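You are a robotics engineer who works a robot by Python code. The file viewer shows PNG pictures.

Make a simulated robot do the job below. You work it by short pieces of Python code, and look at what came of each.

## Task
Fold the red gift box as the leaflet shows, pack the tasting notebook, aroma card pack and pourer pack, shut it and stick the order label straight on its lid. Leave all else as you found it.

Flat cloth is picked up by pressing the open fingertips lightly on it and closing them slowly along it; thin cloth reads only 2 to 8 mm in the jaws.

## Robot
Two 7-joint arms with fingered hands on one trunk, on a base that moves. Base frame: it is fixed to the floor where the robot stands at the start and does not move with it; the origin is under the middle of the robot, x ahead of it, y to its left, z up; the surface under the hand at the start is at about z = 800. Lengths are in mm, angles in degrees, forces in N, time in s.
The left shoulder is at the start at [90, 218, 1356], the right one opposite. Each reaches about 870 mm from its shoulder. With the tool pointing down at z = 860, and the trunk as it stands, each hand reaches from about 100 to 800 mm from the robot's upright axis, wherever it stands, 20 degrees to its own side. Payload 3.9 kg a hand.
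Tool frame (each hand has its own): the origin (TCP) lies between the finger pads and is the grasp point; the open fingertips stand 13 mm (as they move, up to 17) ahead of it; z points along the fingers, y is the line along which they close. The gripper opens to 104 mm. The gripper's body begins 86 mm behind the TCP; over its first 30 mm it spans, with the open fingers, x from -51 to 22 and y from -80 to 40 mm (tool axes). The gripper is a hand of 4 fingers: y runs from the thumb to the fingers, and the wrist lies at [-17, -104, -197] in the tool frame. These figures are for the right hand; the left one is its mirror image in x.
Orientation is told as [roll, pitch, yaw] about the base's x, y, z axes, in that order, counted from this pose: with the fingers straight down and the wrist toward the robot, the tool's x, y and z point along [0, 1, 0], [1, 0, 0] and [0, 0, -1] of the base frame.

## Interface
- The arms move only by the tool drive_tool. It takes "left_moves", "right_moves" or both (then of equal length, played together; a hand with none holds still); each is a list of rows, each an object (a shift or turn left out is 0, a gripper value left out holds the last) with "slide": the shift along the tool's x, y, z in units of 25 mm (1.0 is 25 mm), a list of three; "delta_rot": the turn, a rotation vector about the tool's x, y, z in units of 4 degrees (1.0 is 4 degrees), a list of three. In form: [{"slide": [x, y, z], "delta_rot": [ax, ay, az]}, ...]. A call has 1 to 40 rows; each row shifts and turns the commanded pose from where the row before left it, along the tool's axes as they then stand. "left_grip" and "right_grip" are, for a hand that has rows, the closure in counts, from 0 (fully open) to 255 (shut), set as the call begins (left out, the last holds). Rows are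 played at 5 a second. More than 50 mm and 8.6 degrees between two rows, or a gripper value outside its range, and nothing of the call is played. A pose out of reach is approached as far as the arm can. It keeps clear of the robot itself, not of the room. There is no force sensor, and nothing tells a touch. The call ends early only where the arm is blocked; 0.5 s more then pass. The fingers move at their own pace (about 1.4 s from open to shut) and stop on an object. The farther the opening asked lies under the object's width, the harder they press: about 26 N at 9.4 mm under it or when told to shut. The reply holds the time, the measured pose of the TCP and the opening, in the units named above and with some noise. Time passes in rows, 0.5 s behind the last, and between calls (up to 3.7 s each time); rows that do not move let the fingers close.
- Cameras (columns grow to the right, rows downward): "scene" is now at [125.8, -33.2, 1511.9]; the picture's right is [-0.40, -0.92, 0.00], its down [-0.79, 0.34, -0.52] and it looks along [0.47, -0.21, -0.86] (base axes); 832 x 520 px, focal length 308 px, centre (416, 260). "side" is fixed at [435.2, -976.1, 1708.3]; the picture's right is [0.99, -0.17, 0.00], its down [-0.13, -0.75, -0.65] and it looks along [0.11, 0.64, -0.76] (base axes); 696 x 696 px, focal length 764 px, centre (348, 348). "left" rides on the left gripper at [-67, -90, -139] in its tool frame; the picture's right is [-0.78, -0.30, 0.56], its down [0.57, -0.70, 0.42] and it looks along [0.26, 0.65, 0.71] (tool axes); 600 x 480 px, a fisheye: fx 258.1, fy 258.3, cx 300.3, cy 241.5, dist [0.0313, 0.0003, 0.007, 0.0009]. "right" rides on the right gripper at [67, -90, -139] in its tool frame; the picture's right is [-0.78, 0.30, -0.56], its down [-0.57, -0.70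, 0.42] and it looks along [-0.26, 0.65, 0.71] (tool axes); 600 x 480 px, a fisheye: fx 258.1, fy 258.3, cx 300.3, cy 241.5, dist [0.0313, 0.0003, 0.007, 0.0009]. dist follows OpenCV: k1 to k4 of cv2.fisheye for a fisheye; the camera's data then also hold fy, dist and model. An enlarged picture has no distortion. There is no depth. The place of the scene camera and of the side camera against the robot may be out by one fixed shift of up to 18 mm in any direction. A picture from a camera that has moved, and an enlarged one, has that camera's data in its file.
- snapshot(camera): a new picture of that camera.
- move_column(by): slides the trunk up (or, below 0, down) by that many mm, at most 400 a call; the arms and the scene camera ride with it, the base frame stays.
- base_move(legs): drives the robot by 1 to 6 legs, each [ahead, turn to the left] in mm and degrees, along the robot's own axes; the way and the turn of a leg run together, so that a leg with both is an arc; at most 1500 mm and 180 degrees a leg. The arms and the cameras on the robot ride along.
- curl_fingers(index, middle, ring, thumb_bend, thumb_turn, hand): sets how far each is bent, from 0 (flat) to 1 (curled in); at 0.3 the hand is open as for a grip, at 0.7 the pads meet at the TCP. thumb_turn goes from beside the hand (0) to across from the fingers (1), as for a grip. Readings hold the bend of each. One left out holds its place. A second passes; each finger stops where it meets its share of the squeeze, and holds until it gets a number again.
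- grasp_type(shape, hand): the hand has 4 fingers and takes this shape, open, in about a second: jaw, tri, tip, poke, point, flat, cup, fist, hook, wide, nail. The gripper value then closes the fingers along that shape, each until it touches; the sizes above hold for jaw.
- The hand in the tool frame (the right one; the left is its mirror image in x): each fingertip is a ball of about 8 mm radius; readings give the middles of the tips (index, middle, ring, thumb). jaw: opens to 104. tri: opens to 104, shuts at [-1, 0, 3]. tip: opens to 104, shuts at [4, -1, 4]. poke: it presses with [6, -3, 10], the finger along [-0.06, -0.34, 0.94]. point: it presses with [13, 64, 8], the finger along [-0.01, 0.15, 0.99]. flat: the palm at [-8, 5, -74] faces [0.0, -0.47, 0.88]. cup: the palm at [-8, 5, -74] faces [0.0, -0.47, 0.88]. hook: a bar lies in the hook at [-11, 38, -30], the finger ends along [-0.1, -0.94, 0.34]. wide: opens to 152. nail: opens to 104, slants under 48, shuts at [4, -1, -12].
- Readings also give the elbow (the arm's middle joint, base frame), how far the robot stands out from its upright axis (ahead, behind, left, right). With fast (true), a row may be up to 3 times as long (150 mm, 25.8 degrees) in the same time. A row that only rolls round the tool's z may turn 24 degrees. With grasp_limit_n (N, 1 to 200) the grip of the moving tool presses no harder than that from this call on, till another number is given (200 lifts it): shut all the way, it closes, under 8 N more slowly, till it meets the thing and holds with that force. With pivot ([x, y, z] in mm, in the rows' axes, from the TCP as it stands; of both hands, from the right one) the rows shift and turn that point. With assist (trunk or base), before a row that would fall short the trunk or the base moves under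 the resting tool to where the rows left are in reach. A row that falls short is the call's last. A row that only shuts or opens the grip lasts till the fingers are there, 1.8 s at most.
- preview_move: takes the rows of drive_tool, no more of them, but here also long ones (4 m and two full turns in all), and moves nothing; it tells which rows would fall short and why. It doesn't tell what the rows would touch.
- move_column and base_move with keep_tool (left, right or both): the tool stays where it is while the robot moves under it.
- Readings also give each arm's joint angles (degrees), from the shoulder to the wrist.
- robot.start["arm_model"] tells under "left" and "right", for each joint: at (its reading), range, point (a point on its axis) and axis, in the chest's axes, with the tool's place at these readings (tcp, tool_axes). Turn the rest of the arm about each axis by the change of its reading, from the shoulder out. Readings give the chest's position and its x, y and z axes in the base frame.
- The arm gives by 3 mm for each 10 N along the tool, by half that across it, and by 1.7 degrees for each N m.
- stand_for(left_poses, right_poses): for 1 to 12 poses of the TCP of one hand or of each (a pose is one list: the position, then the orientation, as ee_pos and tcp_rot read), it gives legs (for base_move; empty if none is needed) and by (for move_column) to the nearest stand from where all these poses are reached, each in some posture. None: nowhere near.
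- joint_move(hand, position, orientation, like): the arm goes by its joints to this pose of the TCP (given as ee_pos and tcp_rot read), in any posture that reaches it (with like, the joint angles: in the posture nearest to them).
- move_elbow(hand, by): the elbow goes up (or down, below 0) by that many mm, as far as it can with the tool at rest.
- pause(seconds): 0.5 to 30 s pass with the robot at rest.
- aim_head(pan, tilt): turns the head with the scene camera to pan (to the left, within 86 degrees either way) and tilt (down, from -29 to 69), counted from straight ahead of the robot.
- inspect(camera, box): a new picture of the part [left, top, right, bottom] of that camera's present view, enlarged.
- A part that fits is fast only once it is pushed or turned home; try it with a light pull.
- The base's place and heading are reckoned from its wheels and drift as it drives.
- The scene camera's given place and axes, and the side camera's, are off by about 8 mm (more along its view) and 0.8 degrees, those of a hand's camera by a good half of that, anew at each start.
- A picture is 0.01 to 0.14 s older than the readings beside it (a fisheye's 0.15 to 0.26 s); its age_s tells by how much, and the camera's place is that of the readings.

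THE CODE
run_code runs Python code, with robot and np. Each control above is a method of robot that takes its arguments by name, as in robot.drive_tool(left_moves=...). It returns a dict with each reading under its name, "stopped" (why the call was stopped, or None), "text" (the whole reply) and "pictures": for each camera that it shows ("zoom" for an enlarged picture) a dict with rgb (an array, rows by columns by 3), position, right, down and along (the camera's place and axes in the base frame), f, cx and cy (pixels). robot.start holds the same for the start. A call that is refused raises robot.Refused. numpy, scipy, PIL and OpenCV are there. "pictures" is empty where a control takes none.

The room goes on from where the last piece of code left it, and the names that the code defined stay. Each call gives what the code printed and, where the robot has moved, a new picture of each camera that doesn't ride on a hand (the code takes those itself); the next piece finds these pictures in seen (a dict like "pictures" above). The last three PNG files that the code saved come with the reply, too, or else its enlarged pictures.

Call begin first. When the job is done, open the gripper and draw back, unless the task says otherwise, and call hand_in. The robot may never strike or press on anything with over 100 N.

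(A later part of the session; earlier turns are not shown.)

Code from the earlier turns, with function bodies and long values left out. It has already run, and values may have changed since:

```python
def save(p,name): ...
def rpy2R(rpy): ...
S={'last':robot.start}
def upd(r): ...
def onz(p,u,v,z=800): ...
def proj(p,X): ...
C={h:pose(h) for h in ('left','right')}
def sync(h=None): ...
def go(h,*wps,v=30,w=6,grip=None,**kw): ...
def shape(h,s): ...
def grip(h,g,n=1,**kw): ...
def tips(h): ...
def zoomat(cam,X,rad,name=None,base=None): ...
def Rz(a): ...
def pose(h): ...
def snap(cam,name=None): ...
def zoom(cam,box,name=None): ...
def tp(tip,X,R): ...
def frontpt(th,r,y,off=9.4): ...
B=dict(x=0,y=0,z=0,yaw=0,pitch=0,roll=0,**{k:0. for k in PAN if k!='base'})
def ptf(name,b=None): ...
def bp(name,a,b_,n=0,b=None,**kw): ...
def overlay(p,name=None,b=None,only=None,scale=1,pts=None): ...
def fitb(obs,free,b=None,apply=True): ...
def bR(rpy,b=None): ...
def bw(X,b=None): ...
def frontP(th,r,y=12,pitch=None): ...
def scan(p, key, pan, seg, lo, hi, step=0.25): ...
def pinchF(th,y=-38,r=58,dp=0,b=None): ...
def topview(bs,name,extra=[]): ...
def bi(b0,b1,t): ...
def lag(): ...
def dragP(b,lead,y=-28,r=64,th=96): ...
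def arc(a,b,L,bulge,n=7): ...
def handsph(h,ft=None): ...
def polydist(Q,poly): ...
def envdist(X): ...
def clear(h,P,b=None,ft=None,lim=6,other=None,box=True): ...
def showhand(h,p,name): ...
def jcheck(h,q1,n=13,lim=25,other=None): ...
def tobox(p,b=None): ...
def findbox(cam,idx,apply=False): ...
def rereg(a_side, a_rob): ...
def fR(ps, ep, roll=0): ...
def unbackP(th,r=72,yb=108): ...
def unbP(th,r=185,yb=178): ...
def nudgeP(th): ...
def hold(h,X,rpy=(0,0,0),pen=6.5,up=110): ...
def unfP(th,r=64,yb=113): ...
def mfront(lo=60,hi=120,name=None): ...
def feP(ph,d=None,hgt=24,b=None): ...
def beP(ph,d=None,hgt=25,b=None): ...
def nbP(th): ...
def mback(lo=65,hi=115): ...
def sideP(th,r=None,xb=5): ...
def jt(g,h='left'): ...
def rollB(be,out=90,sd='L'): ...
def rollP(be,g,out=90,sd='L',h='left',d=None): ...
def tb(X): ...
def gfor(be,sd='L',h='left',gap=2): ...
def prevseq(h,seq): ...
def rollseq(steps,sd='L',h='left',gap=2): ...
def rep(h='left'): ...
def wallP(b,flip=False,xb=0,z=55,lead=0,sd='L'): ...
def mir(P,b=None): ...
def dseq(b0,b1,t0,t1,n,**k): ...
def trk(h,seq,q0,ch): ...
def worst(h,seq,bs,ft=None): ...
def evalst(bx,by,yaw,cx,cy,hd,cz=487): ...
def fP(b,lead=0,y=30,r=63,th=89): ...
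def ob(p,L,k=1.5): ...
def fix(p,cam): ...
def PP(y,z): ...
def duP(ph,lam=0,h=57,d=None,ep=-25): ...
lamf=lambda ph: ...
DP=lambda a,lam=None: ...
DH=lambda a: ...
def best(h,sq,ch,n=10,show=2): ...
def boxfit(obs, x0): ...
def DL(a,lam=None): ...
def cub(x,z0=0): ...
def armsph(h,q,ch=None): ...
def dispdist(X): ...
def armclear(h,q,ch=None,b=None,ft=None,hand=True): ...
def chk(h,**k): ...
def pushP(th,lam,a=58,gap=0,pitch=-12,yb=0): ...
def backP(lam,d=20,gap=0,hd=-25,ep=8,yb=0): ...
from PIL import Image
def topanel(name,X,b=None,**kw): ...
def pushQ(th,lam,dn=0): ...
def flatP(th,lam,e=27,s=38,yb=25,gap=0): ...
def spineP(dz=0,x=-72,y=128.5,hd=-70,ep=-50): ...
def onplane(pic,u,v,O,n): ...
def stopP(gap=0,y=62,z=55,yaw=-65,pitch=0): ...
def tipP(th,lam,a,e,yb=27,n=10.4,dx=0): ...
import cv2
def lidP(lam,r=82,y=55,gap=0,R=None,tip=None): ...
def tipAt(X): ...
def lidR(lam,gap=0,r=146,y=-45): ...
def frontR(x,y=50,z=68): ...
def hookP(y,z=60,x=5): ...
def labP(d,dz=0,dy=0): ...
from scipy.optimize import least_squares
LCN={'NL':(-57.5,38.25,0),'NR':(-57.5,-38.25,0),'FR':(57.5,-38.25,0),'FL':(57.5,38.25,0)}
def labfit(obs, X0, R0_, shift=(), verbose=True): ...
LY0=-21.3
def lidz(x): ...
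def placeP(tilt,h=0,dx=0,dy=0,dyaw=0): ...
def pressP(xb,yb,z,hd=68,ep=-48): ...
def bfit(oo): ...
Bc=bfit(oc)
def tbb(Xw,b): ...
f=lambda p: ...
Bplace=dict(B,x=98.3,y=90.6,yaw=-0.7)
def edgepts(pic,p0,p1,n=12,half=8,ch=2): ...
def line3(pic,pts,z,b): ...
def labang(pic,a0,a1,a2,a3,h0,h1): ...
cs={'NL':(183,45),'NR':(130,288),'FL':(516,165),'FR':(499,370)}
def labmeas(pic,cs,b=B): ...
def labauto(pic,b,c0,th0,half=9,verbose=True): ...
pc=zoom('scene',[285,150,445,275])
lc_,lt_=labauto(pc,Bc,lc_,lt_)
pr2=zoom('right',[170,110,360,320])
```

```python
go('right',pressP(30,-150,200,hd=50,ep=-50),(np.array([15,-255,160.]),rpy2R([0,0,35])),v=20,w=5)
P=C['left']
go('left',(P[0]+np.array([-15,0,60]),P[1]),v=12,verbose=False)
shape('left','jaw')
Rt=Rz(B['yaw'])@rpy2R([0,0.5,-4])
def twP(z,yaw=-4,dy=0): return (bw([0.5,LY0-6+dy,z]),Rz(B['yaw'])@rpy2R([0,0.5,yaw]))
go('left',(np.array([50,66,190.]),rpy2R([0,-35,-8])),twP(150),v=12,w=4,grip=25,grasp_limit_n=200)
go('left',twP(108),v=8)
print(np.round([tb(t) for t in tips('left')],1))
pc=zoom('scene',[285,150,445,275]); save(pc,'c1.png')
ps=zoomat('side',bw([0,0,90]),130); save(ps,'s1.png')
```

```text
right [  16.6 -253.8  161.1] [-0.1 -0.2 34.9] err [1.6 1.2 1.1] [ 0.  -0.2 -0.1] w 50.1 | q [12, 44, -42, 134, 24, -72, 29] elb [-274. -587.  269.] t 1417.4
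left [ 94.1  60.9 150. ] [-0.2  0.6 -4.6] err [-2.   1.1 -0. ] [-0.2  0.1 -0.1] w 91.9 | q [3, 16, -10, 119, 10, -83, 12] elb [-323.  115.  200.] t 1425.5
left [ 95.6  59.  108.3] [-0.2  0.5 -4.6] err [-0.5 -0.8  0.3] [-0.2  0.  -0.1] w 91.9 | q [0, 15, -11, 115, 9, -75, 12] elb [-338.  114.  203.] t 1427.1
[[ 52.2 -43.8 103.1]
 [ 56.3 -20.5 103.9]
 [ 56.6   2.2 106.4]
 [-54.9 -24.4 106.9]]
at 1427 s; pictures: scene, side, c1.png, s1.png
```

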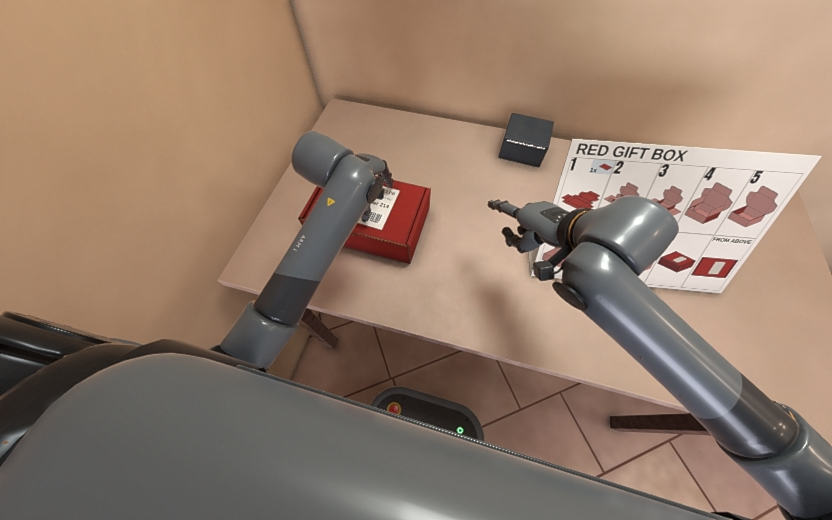

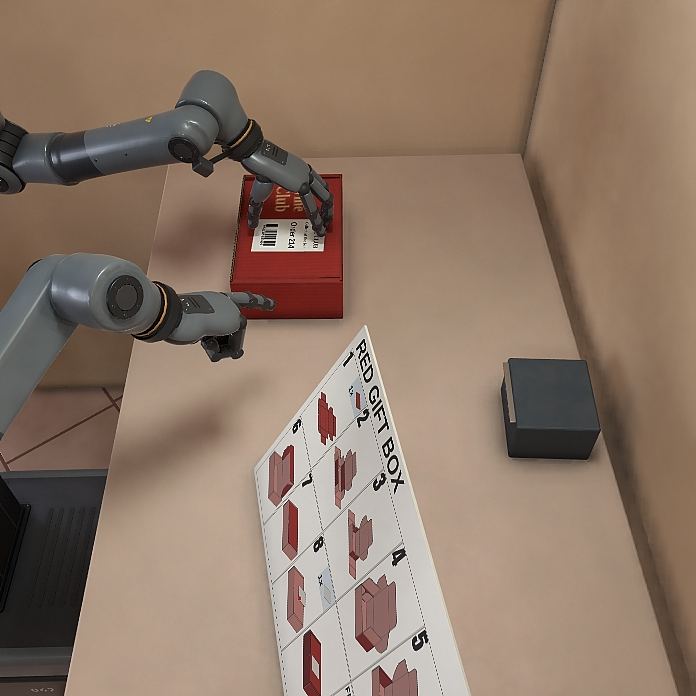

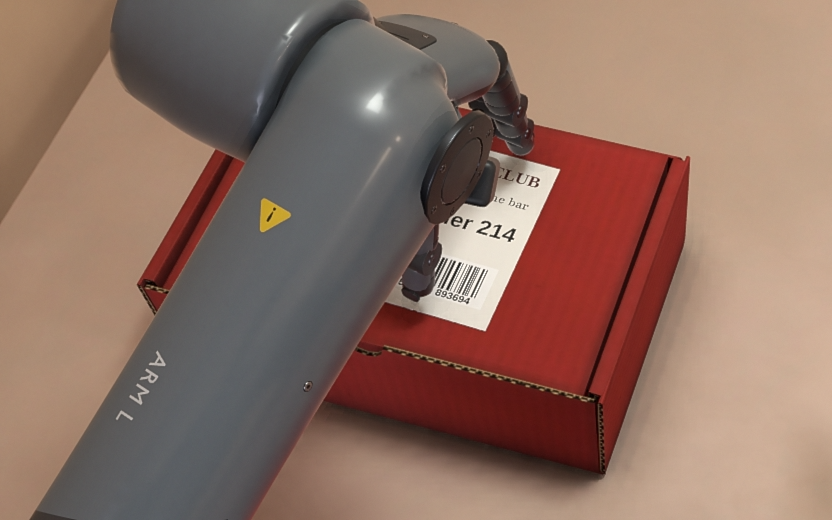

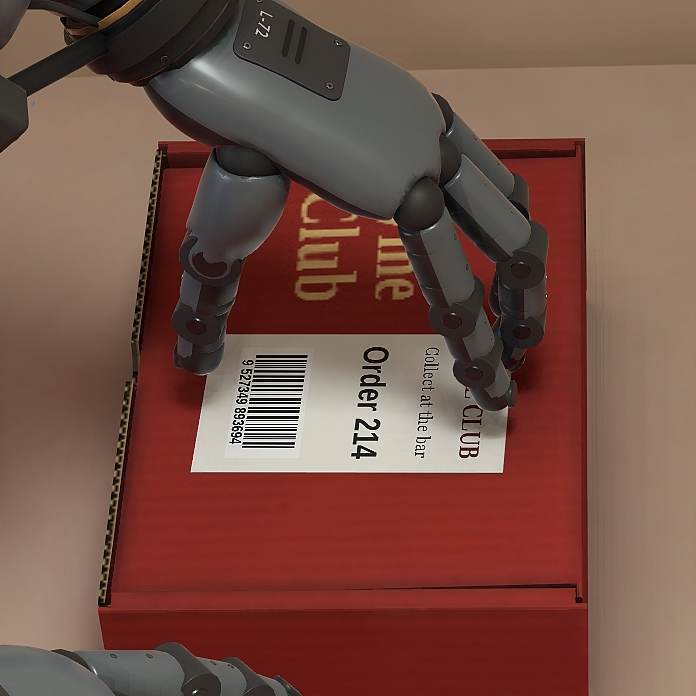

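```python
labauto(ps,Bplace,lc_,lt_)
grip('left',55,n=4)
def twP(z,yaw=-4,dy=0,pitch=-2.5): return (bw([0.5,LY0-5+dy,z]),Rz(B['yaw'])@rpy2R([0,pitch,yaw]))
go('left',twP(100),v=3,w=1)
T=np.array([tb(t) for t in tips('left')]); print(np.round(T,1),np.round([t[2]-8-lidz(t[0]) for t in T],1))
pl=zoom('left',[150,120,450,420]); save(pl,'l1.png'); labauto(pl,B,lc_,lt_)
```

```text
label [ -0.6 -23.8] yaw -2.33 n 57 rms 0.02 size err [-0.3 -0. ]
left [ 95.4  61.7 100.5] [-0.1 -2.8 -4.6] err [-0.7  0.9  0.5] [-0.1 -0.3 -0.1] w 81.3 | q [-2, 15, -11, 115, 8, -70, 11] elb [-353.  113.  198.] t 1430.1
[[ 47.8 -40.   98.5]
 [ 49.7 -18.4  98.1]
 [ 50.7   5.  102.7]
 [-50.3 -21.9  95.6]] [ 7.1  6.7 11.3  6.8]
label [  2.2 -20. ] yaw -2.6 n 39 rms 0.03 size err [0.4 0. ]
at 1430 s; pictures: scene, side, l1.png
```

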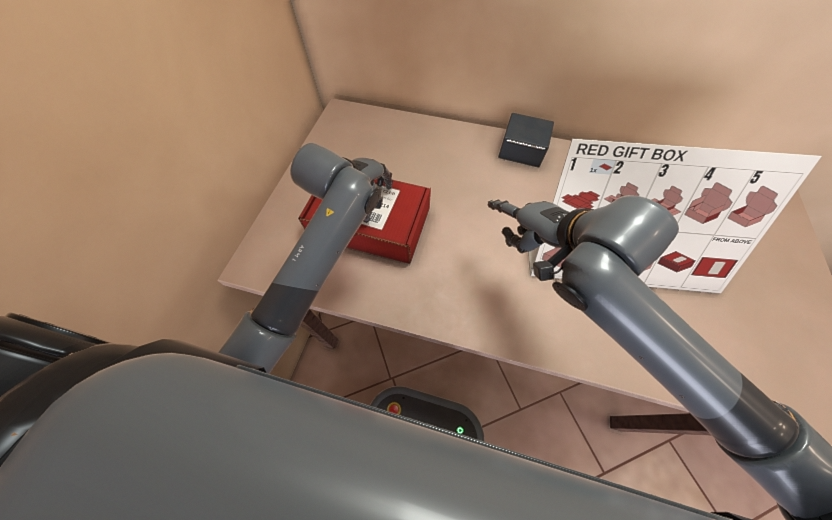

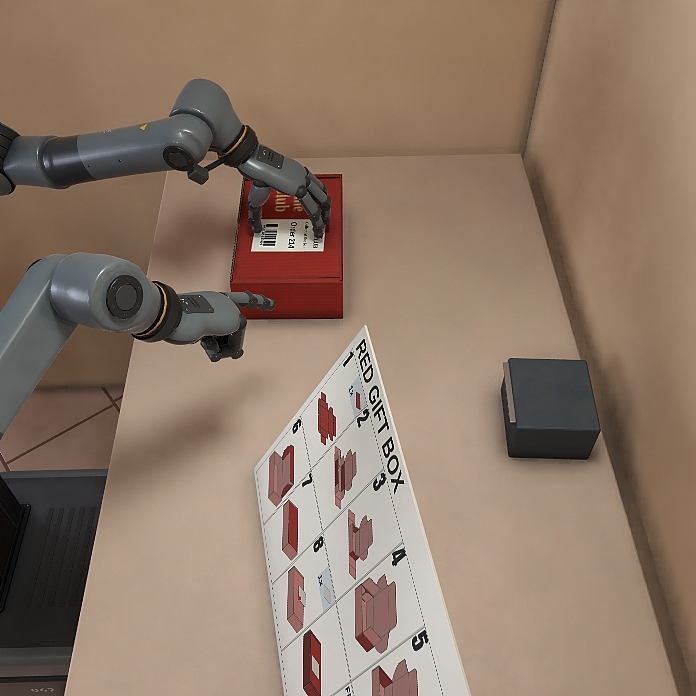

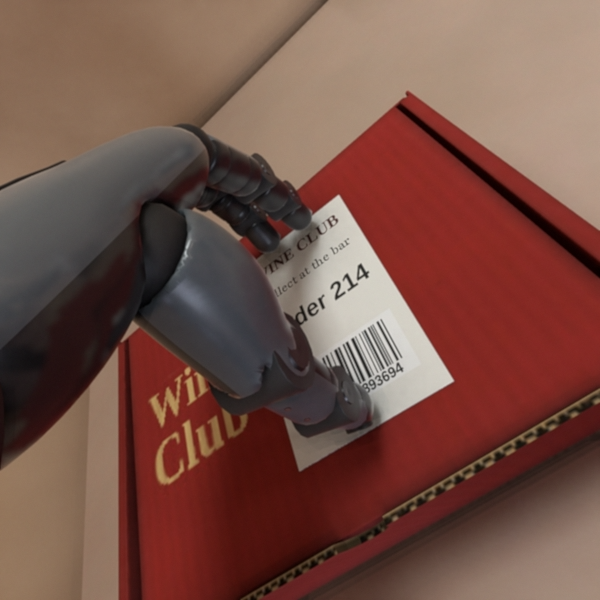

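```python
def sidemeas(name='s1.png'):
    ps=zoomat('side',bw([0,0,90],Bplace),130); save(ps,name); return labauto(ps,Bplace,lc_,lt_),ps
go('left',twP(91),v=1.5,w=1)
T=np.array([tb(t) for t in tips('left')]); print(np.round([t[2]-8-lidz(t[0]) for t in T],1))
sidemeas('s0.png')
go('left',twP(91,yaw=0.5),v=1,w=0.6)
T=np.array([tb(t) for t in tips('left')]); print(np.round(T,1))
_=sidemeas()
```

```text
left [94.8 60.6 94.3] [-0.  -2.7 -4.6] err [-1.2 -0.2  3.3] [-0.  -0.2 -0.1] w 80.6 | q [-3, 15, -12, 114, 7, -69, 11] elb [-354.  110.  198.] t 1431.7
[0.8 0.4 5.1 0.7]
label [ -0.7 -24. ] yaw -2.09 n 51 rms 0.05 size err [-0.3 -0. ]
left [95.1 60.4 94.6] [ 0.  -2.4 -0.1] err [-1.  -0.4  3.6] [ 0.   0.1 -0.1] w 80.0 | q [-3, 13, -12, 114, 2, -70, 15] elb [-351.  100.  196.] t 1433.8
[[ 46.2 -37.7  92.4]
 [ 46.6 -16.1  92.4]
 [ 47.9   7.7  96.5]
 [-46.8 -26.2  90. ]]
label [ -0.6 -24. ] yaw -2.09 n 56 rms 0.04 size err [-0.3 -0.1]
at 1434 s; pictures: scene, side, s0.png, s1.png
```

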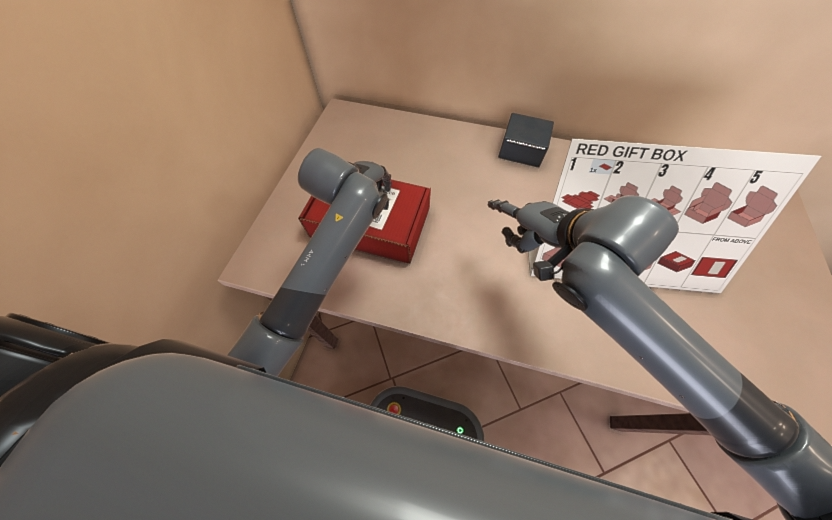

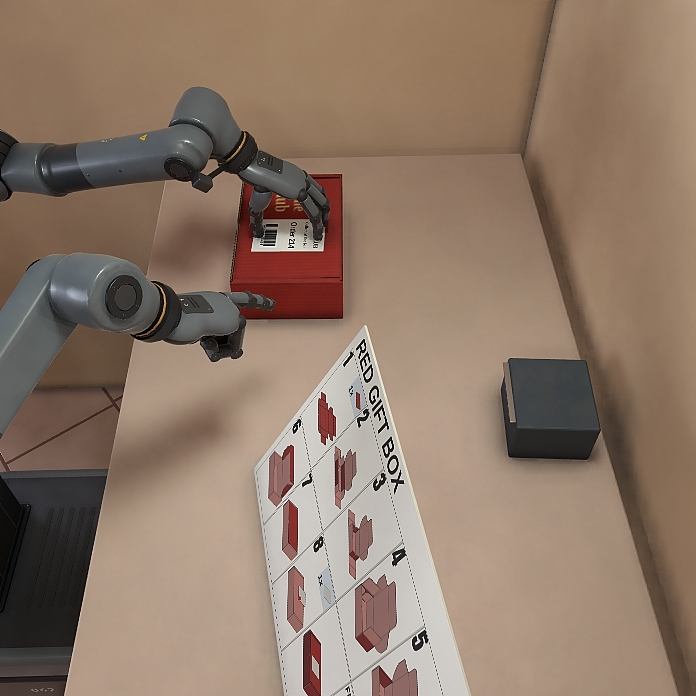

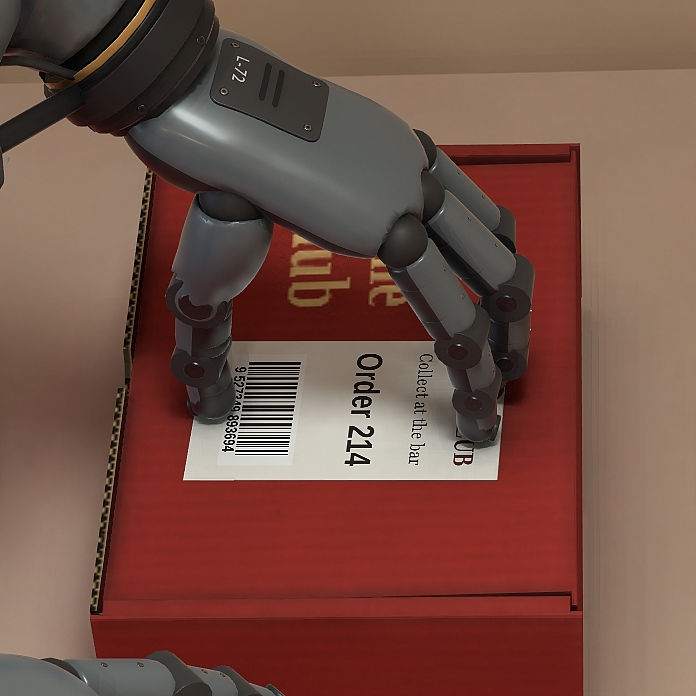

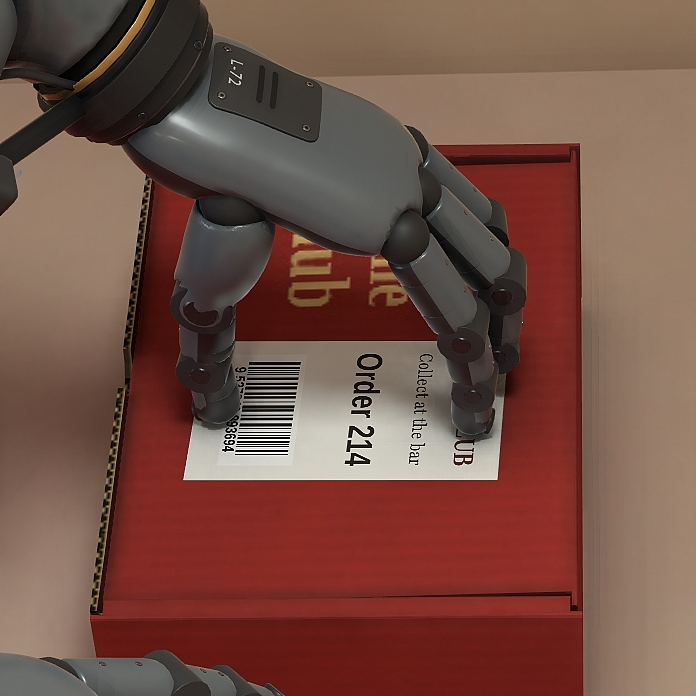

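```python
go('left',twP(103,yaw=-2),v=3,w=1,verbose=False)
for g,dys in ((50,(-15,20)),(140,(20,0,-15)),(225,(-15,2,20))):
    grip('left',g,n=4)
    for dy in dys:
        go('left',twP(103,yaw=-2.5,dy=dy),v=10,w=2,verbose=False)
        T=np.array([tb(t) for t in tips('left')]); gap=min(t[2]-8-lidz(t[0]) for t in T)
        zc=pose('left')[0][2]-gap-2.5
        go('left',twP(zc,yaw=-2.5,dy=dy),v=2.5,verbose=False)
        r=robot.pause(seconds=1); upd(r)
        T=np.array([tb(t) for t in tips('left')])
        print(g,dy,'z',round(zc,1),'err',round(pose('left')[0][2]-zc,1),np.round(T[[0,1,3],:2]).tolist())
        go('left',twP(103,yaw=-2.5,dy=dy),v=4,verbose=False)
go('left',twP(150,yaw=-2.5,dy=10),v=12,verbose=False)
_=sidemeas()
```

```text
50 -15 z 91.2 err 1.6 [[48.0, -54.0], [49.0, -31.0], [-51.0, -38.0]]
50 20 z 91.3 err 2.5 [[46.0, -21.0], [47.0, 2.0], [-51.0, -6.0]]
140 20 z 90.8 err 4.4 [[31.0, -18.0], [32.0, 3.0], [-33.0, -6.0]]
140 0 z 90.8 err 3.8 [[30.0, -38.0], [31.0, -17.0], [-34.0, -26.0]]
140 -15 z 90.9 err 2.6 [[31.0, -53.0], [32.0, -32.0], [-33.0, -41.0]]
225 -15 z 91.2 err 3.4 [[13.0, -50.0], [13.0, -31.0], [-17.0, -41.0]]
225 2 z 91.0 err 3.4 [[14.0, -34.0], [14.0, -15.0], [-16.0, -24.0]]
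225 20 z 91.0 err 4.3 [[15.0, -15.0], [15.0, 4.0], [-14.0, -6.0]]
label [ -0.5 -24. ] yaw -2.26 n 88 rms 0.05 size err [-0.3 -0.1]
at 1474 s; pictures: scene, side, s1.png
```

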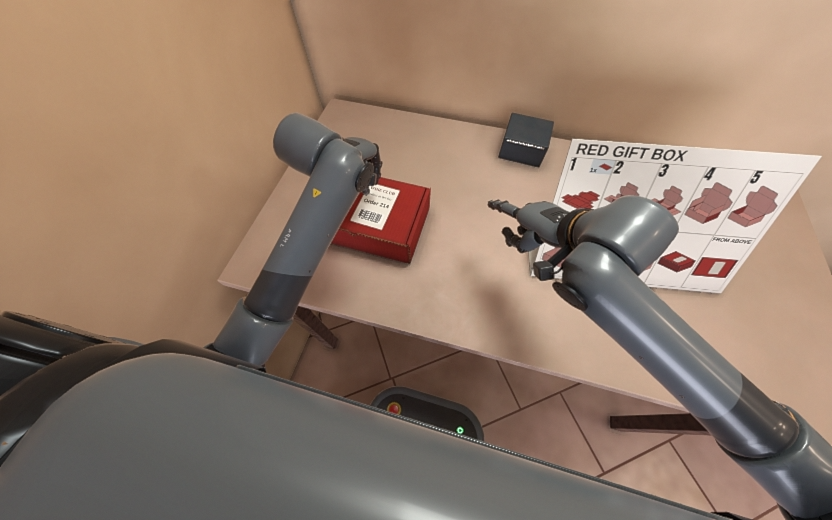

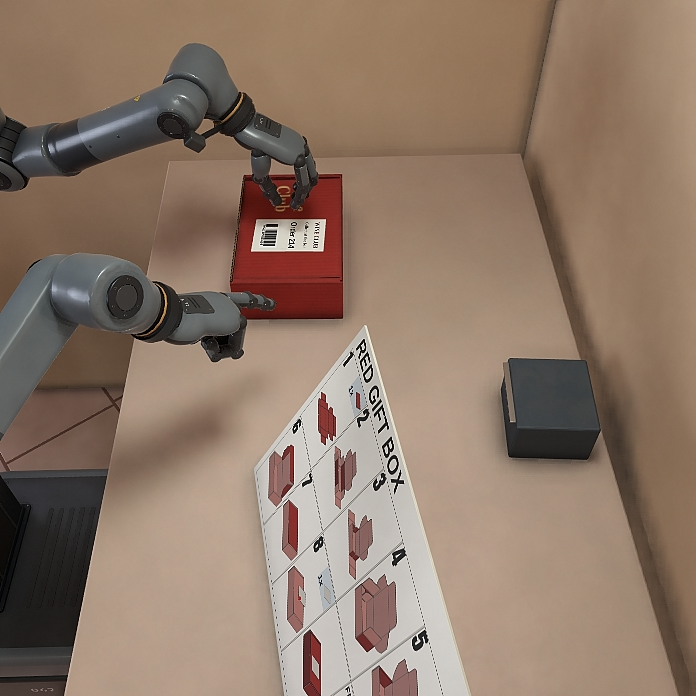

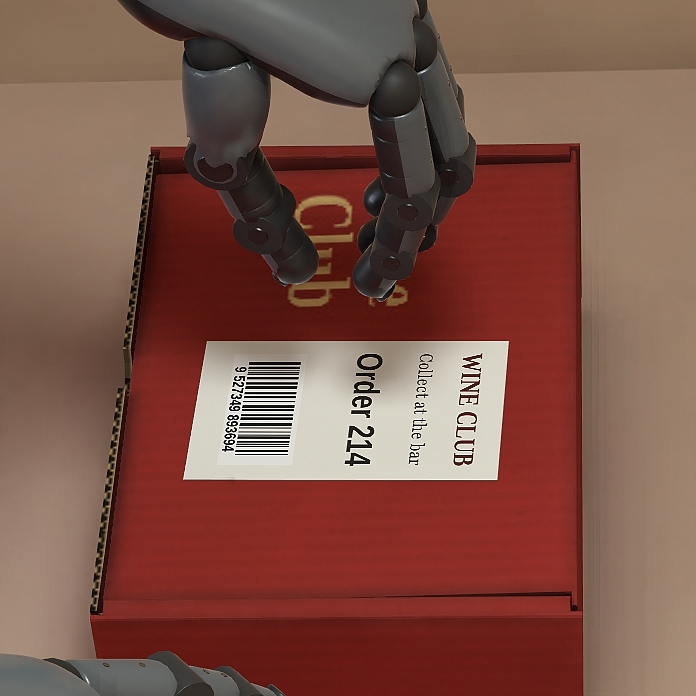

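```python
def rubP(z,x,dy): return (bw([x,LY0-5+dy,z]),Rz(B['yaw'])@rpy2R([0,-2.5,-2.5]))
go('left',rubP(104,32,-8),v=10,verbose=False)
go('left',rubP(93.5,32,-8),v=2,verbose=False)
T=np.array([tb(t) for t in tips('left')]); print(np.round([t[2]-8-lidz(t[0]) for t in T],1),'err',round(pose('left')[0][2]-93.5,1))
sidemeas('s0.png')
go('left',rubP(93.5,32,6),v=1.2,verbose=False)
T=np.array([tb(t) for t in tips('left')]); print(np.round(T,1),'err',round(pose('left')[0][2]-93.5,1))
go('left',rubP(104,32,6),v=3,verbose=False)
go('left',rubP(165,10,20),v=12,verbose=False)
_=sidemeas()
```

```text
[2.3 1.7 4.2 2.4] err 2.5
label [ -0.5 -24. ] yaw -2.28 n 55 rms 0.05 size err [-0.3 -0. ]
[[ 43.3 -29.2  92.6]
 [ 42.7  -9.8  91.4]
 [ 44.   10.8  94.5]
 [ 12.9 -20.4  91. ]] err 1.5
label [ -0.5 -24. ] yaw -2.26 n 88 rms 0.05 size err [-0.3 -0.1]
at 1483 s; pictures: scene, side, s0.png, s1.png
```

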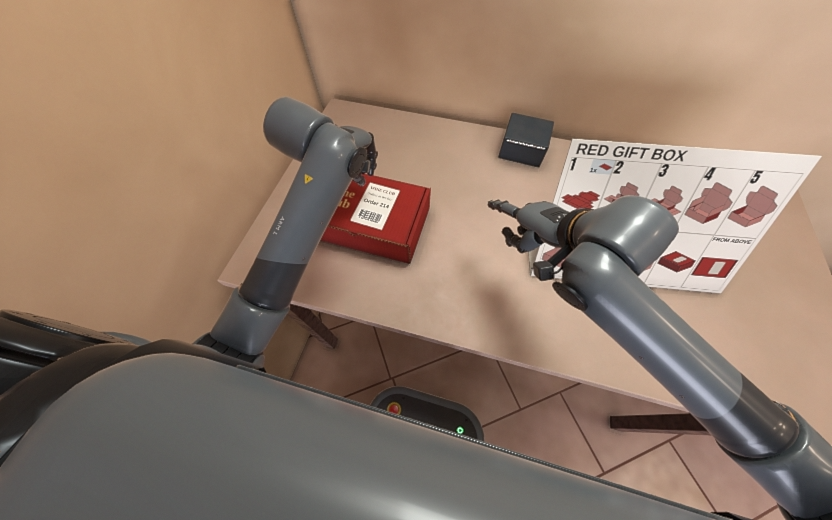

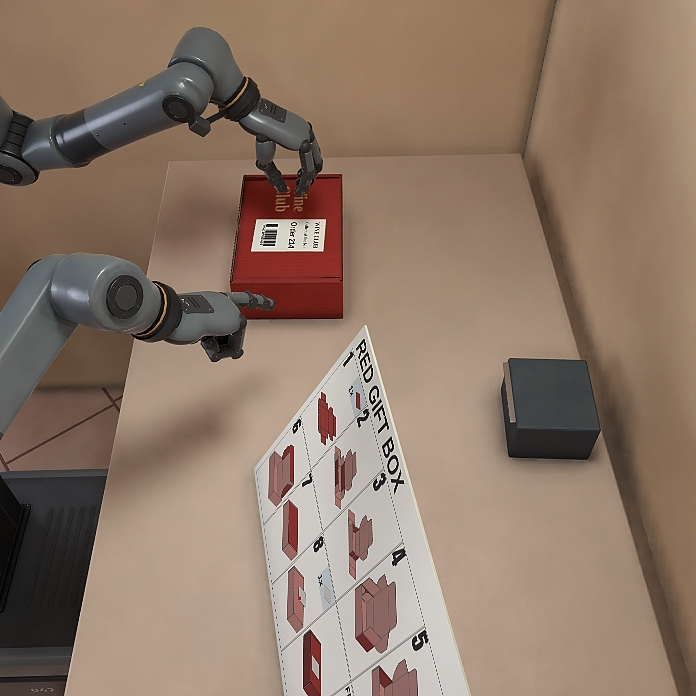

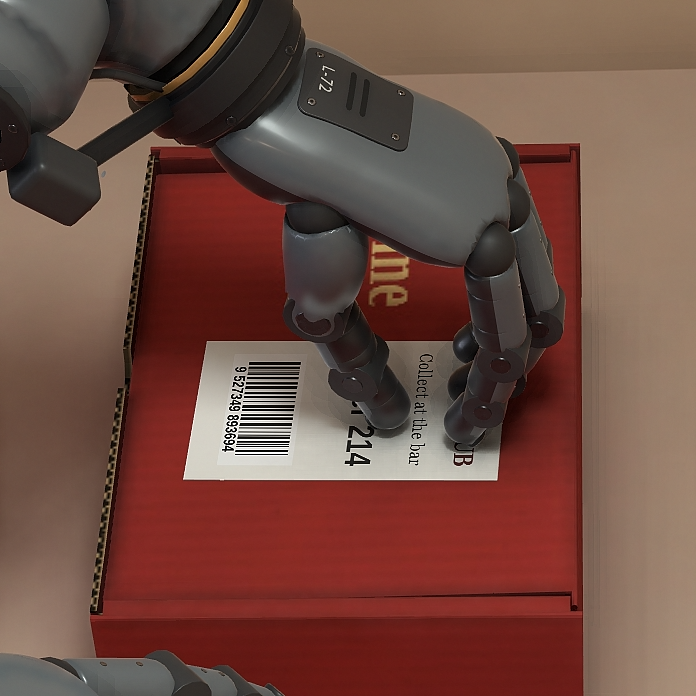

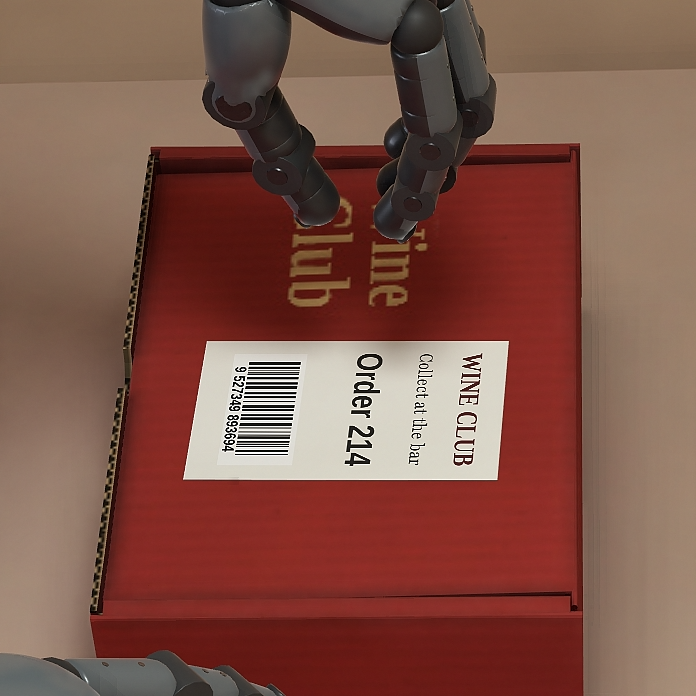

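```python
go('left',(np.array([40,200,230.]),rpy2R([0,-25,-10])),v=18,w=4,grip=0)
shape('right','jaw')
r=robot.base_move(legs=[[-120,0]]); upd(r); sync()
r=robot.pause(seconds=25); upd(r)
print(S['last']['left_gripper_width'],S['last']['right_gripper_width'],pose('left')[0],pose('right')[0])
ps=zoomat('side',bw([0,0,60],Bplace),160); save(ps,'s1.png'); labauto(ps,Bplace,lc_,lt_)
pc=zoomat('scene',bw([0,0,60]),90); save(pc,'c1.png')
pl=snap('left'); Image.fromarray(pl['rgb']).resize((1200,960),Image.LANCZOS).save('l2.png')
```

```text
left [ 39.  201.4 229.8] [ -0.  -24.9  -9.8] err [-1.   1.4 -0.2] [0.  0.1 0.2] w 102.9 | q [-19, 22, 20, 135, 45, -60, -13] elb [-442.  159.  221.] t 1485.2
102.9 100.7 [-83.3 200.3 230.7] [-104.2 -255.3  159.4]
label [ -0.6 -23.9] yaw -2.3 n 88 rms 0.04 size err [-0.3 -0.1]
at 1513 s; pictures: scene, side, s1.png, c1.png, l2.png
```

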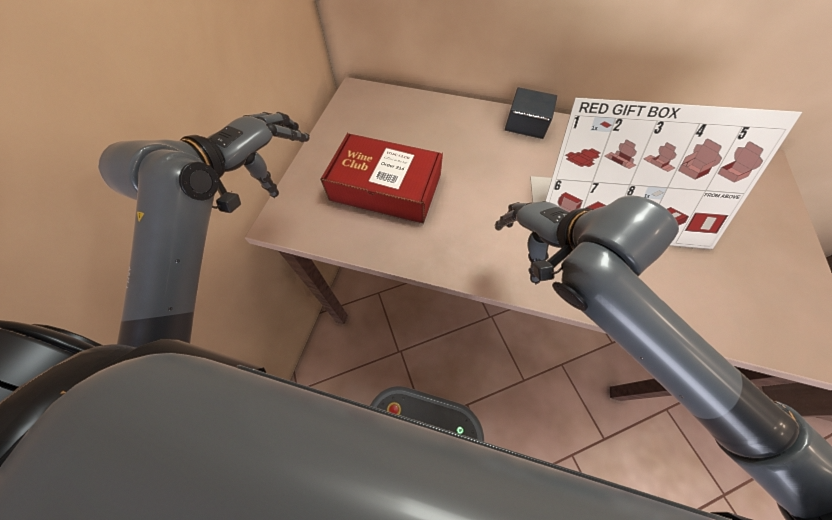

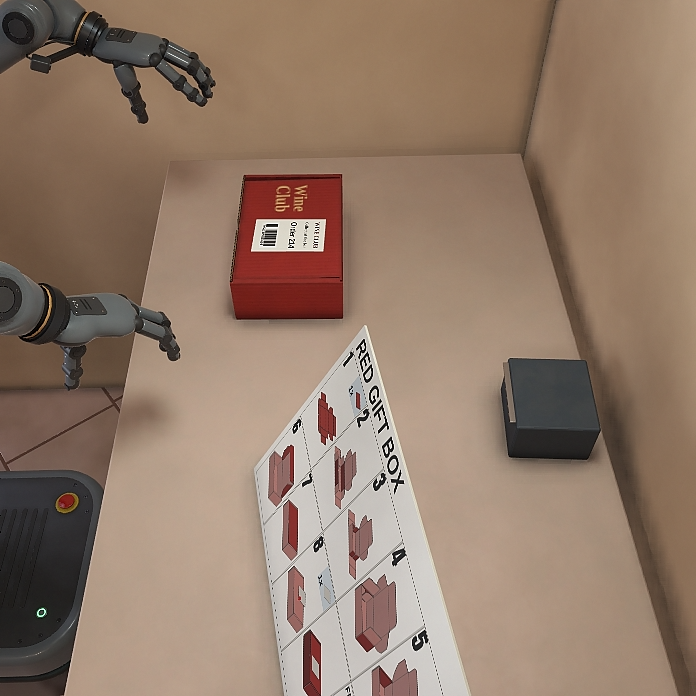

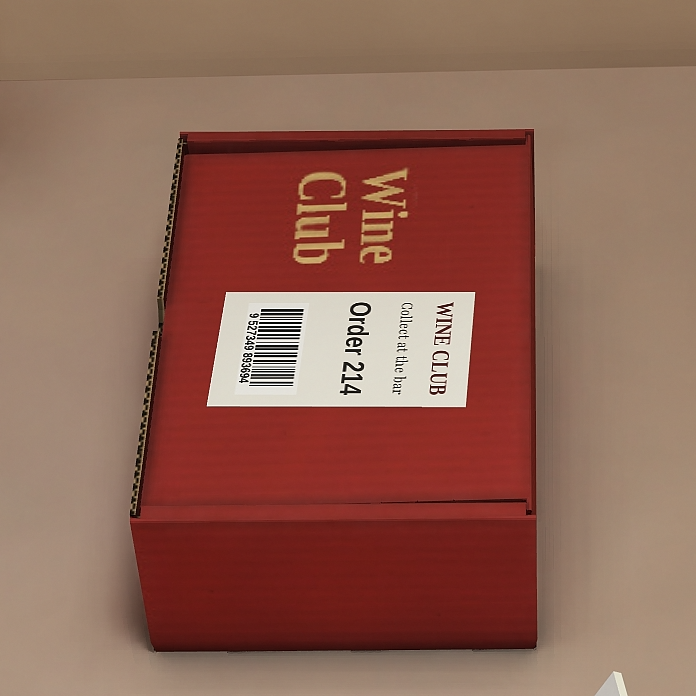

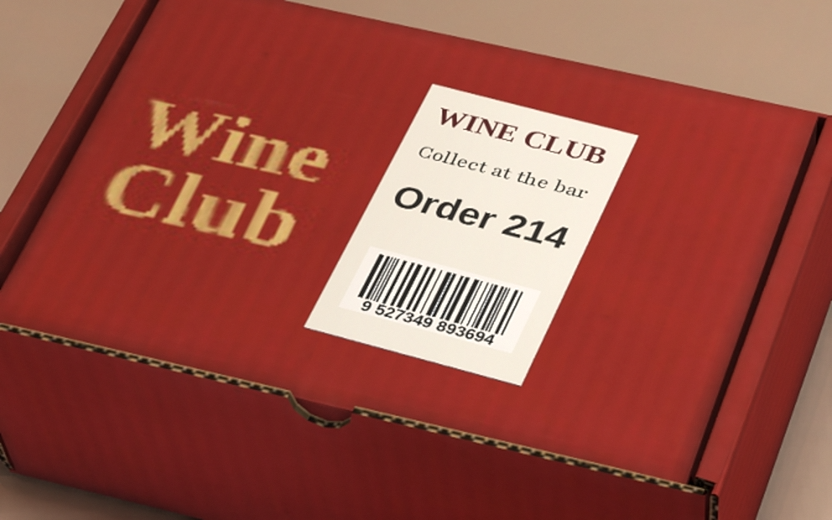

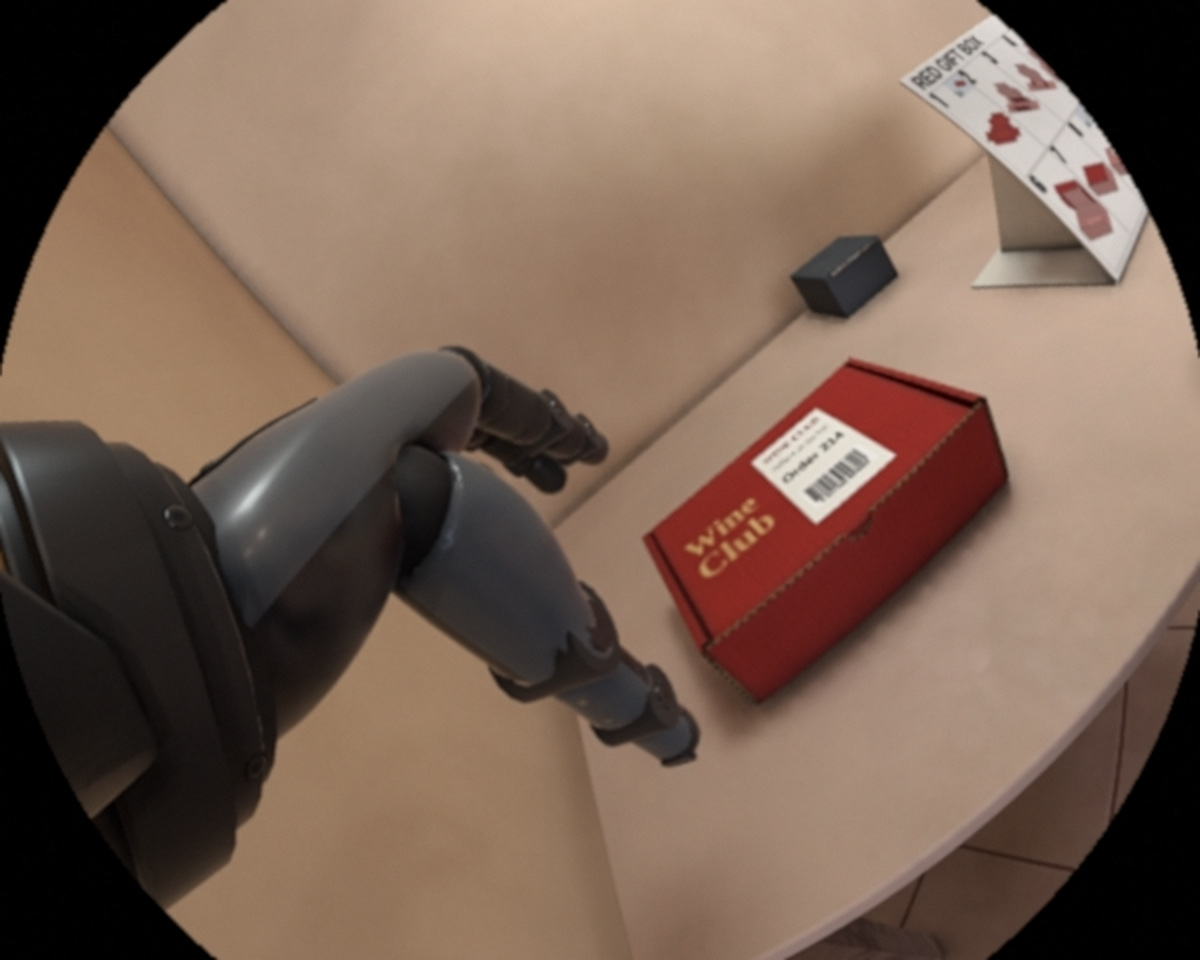

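Request:
hand_in()

```text
Handed in.
```

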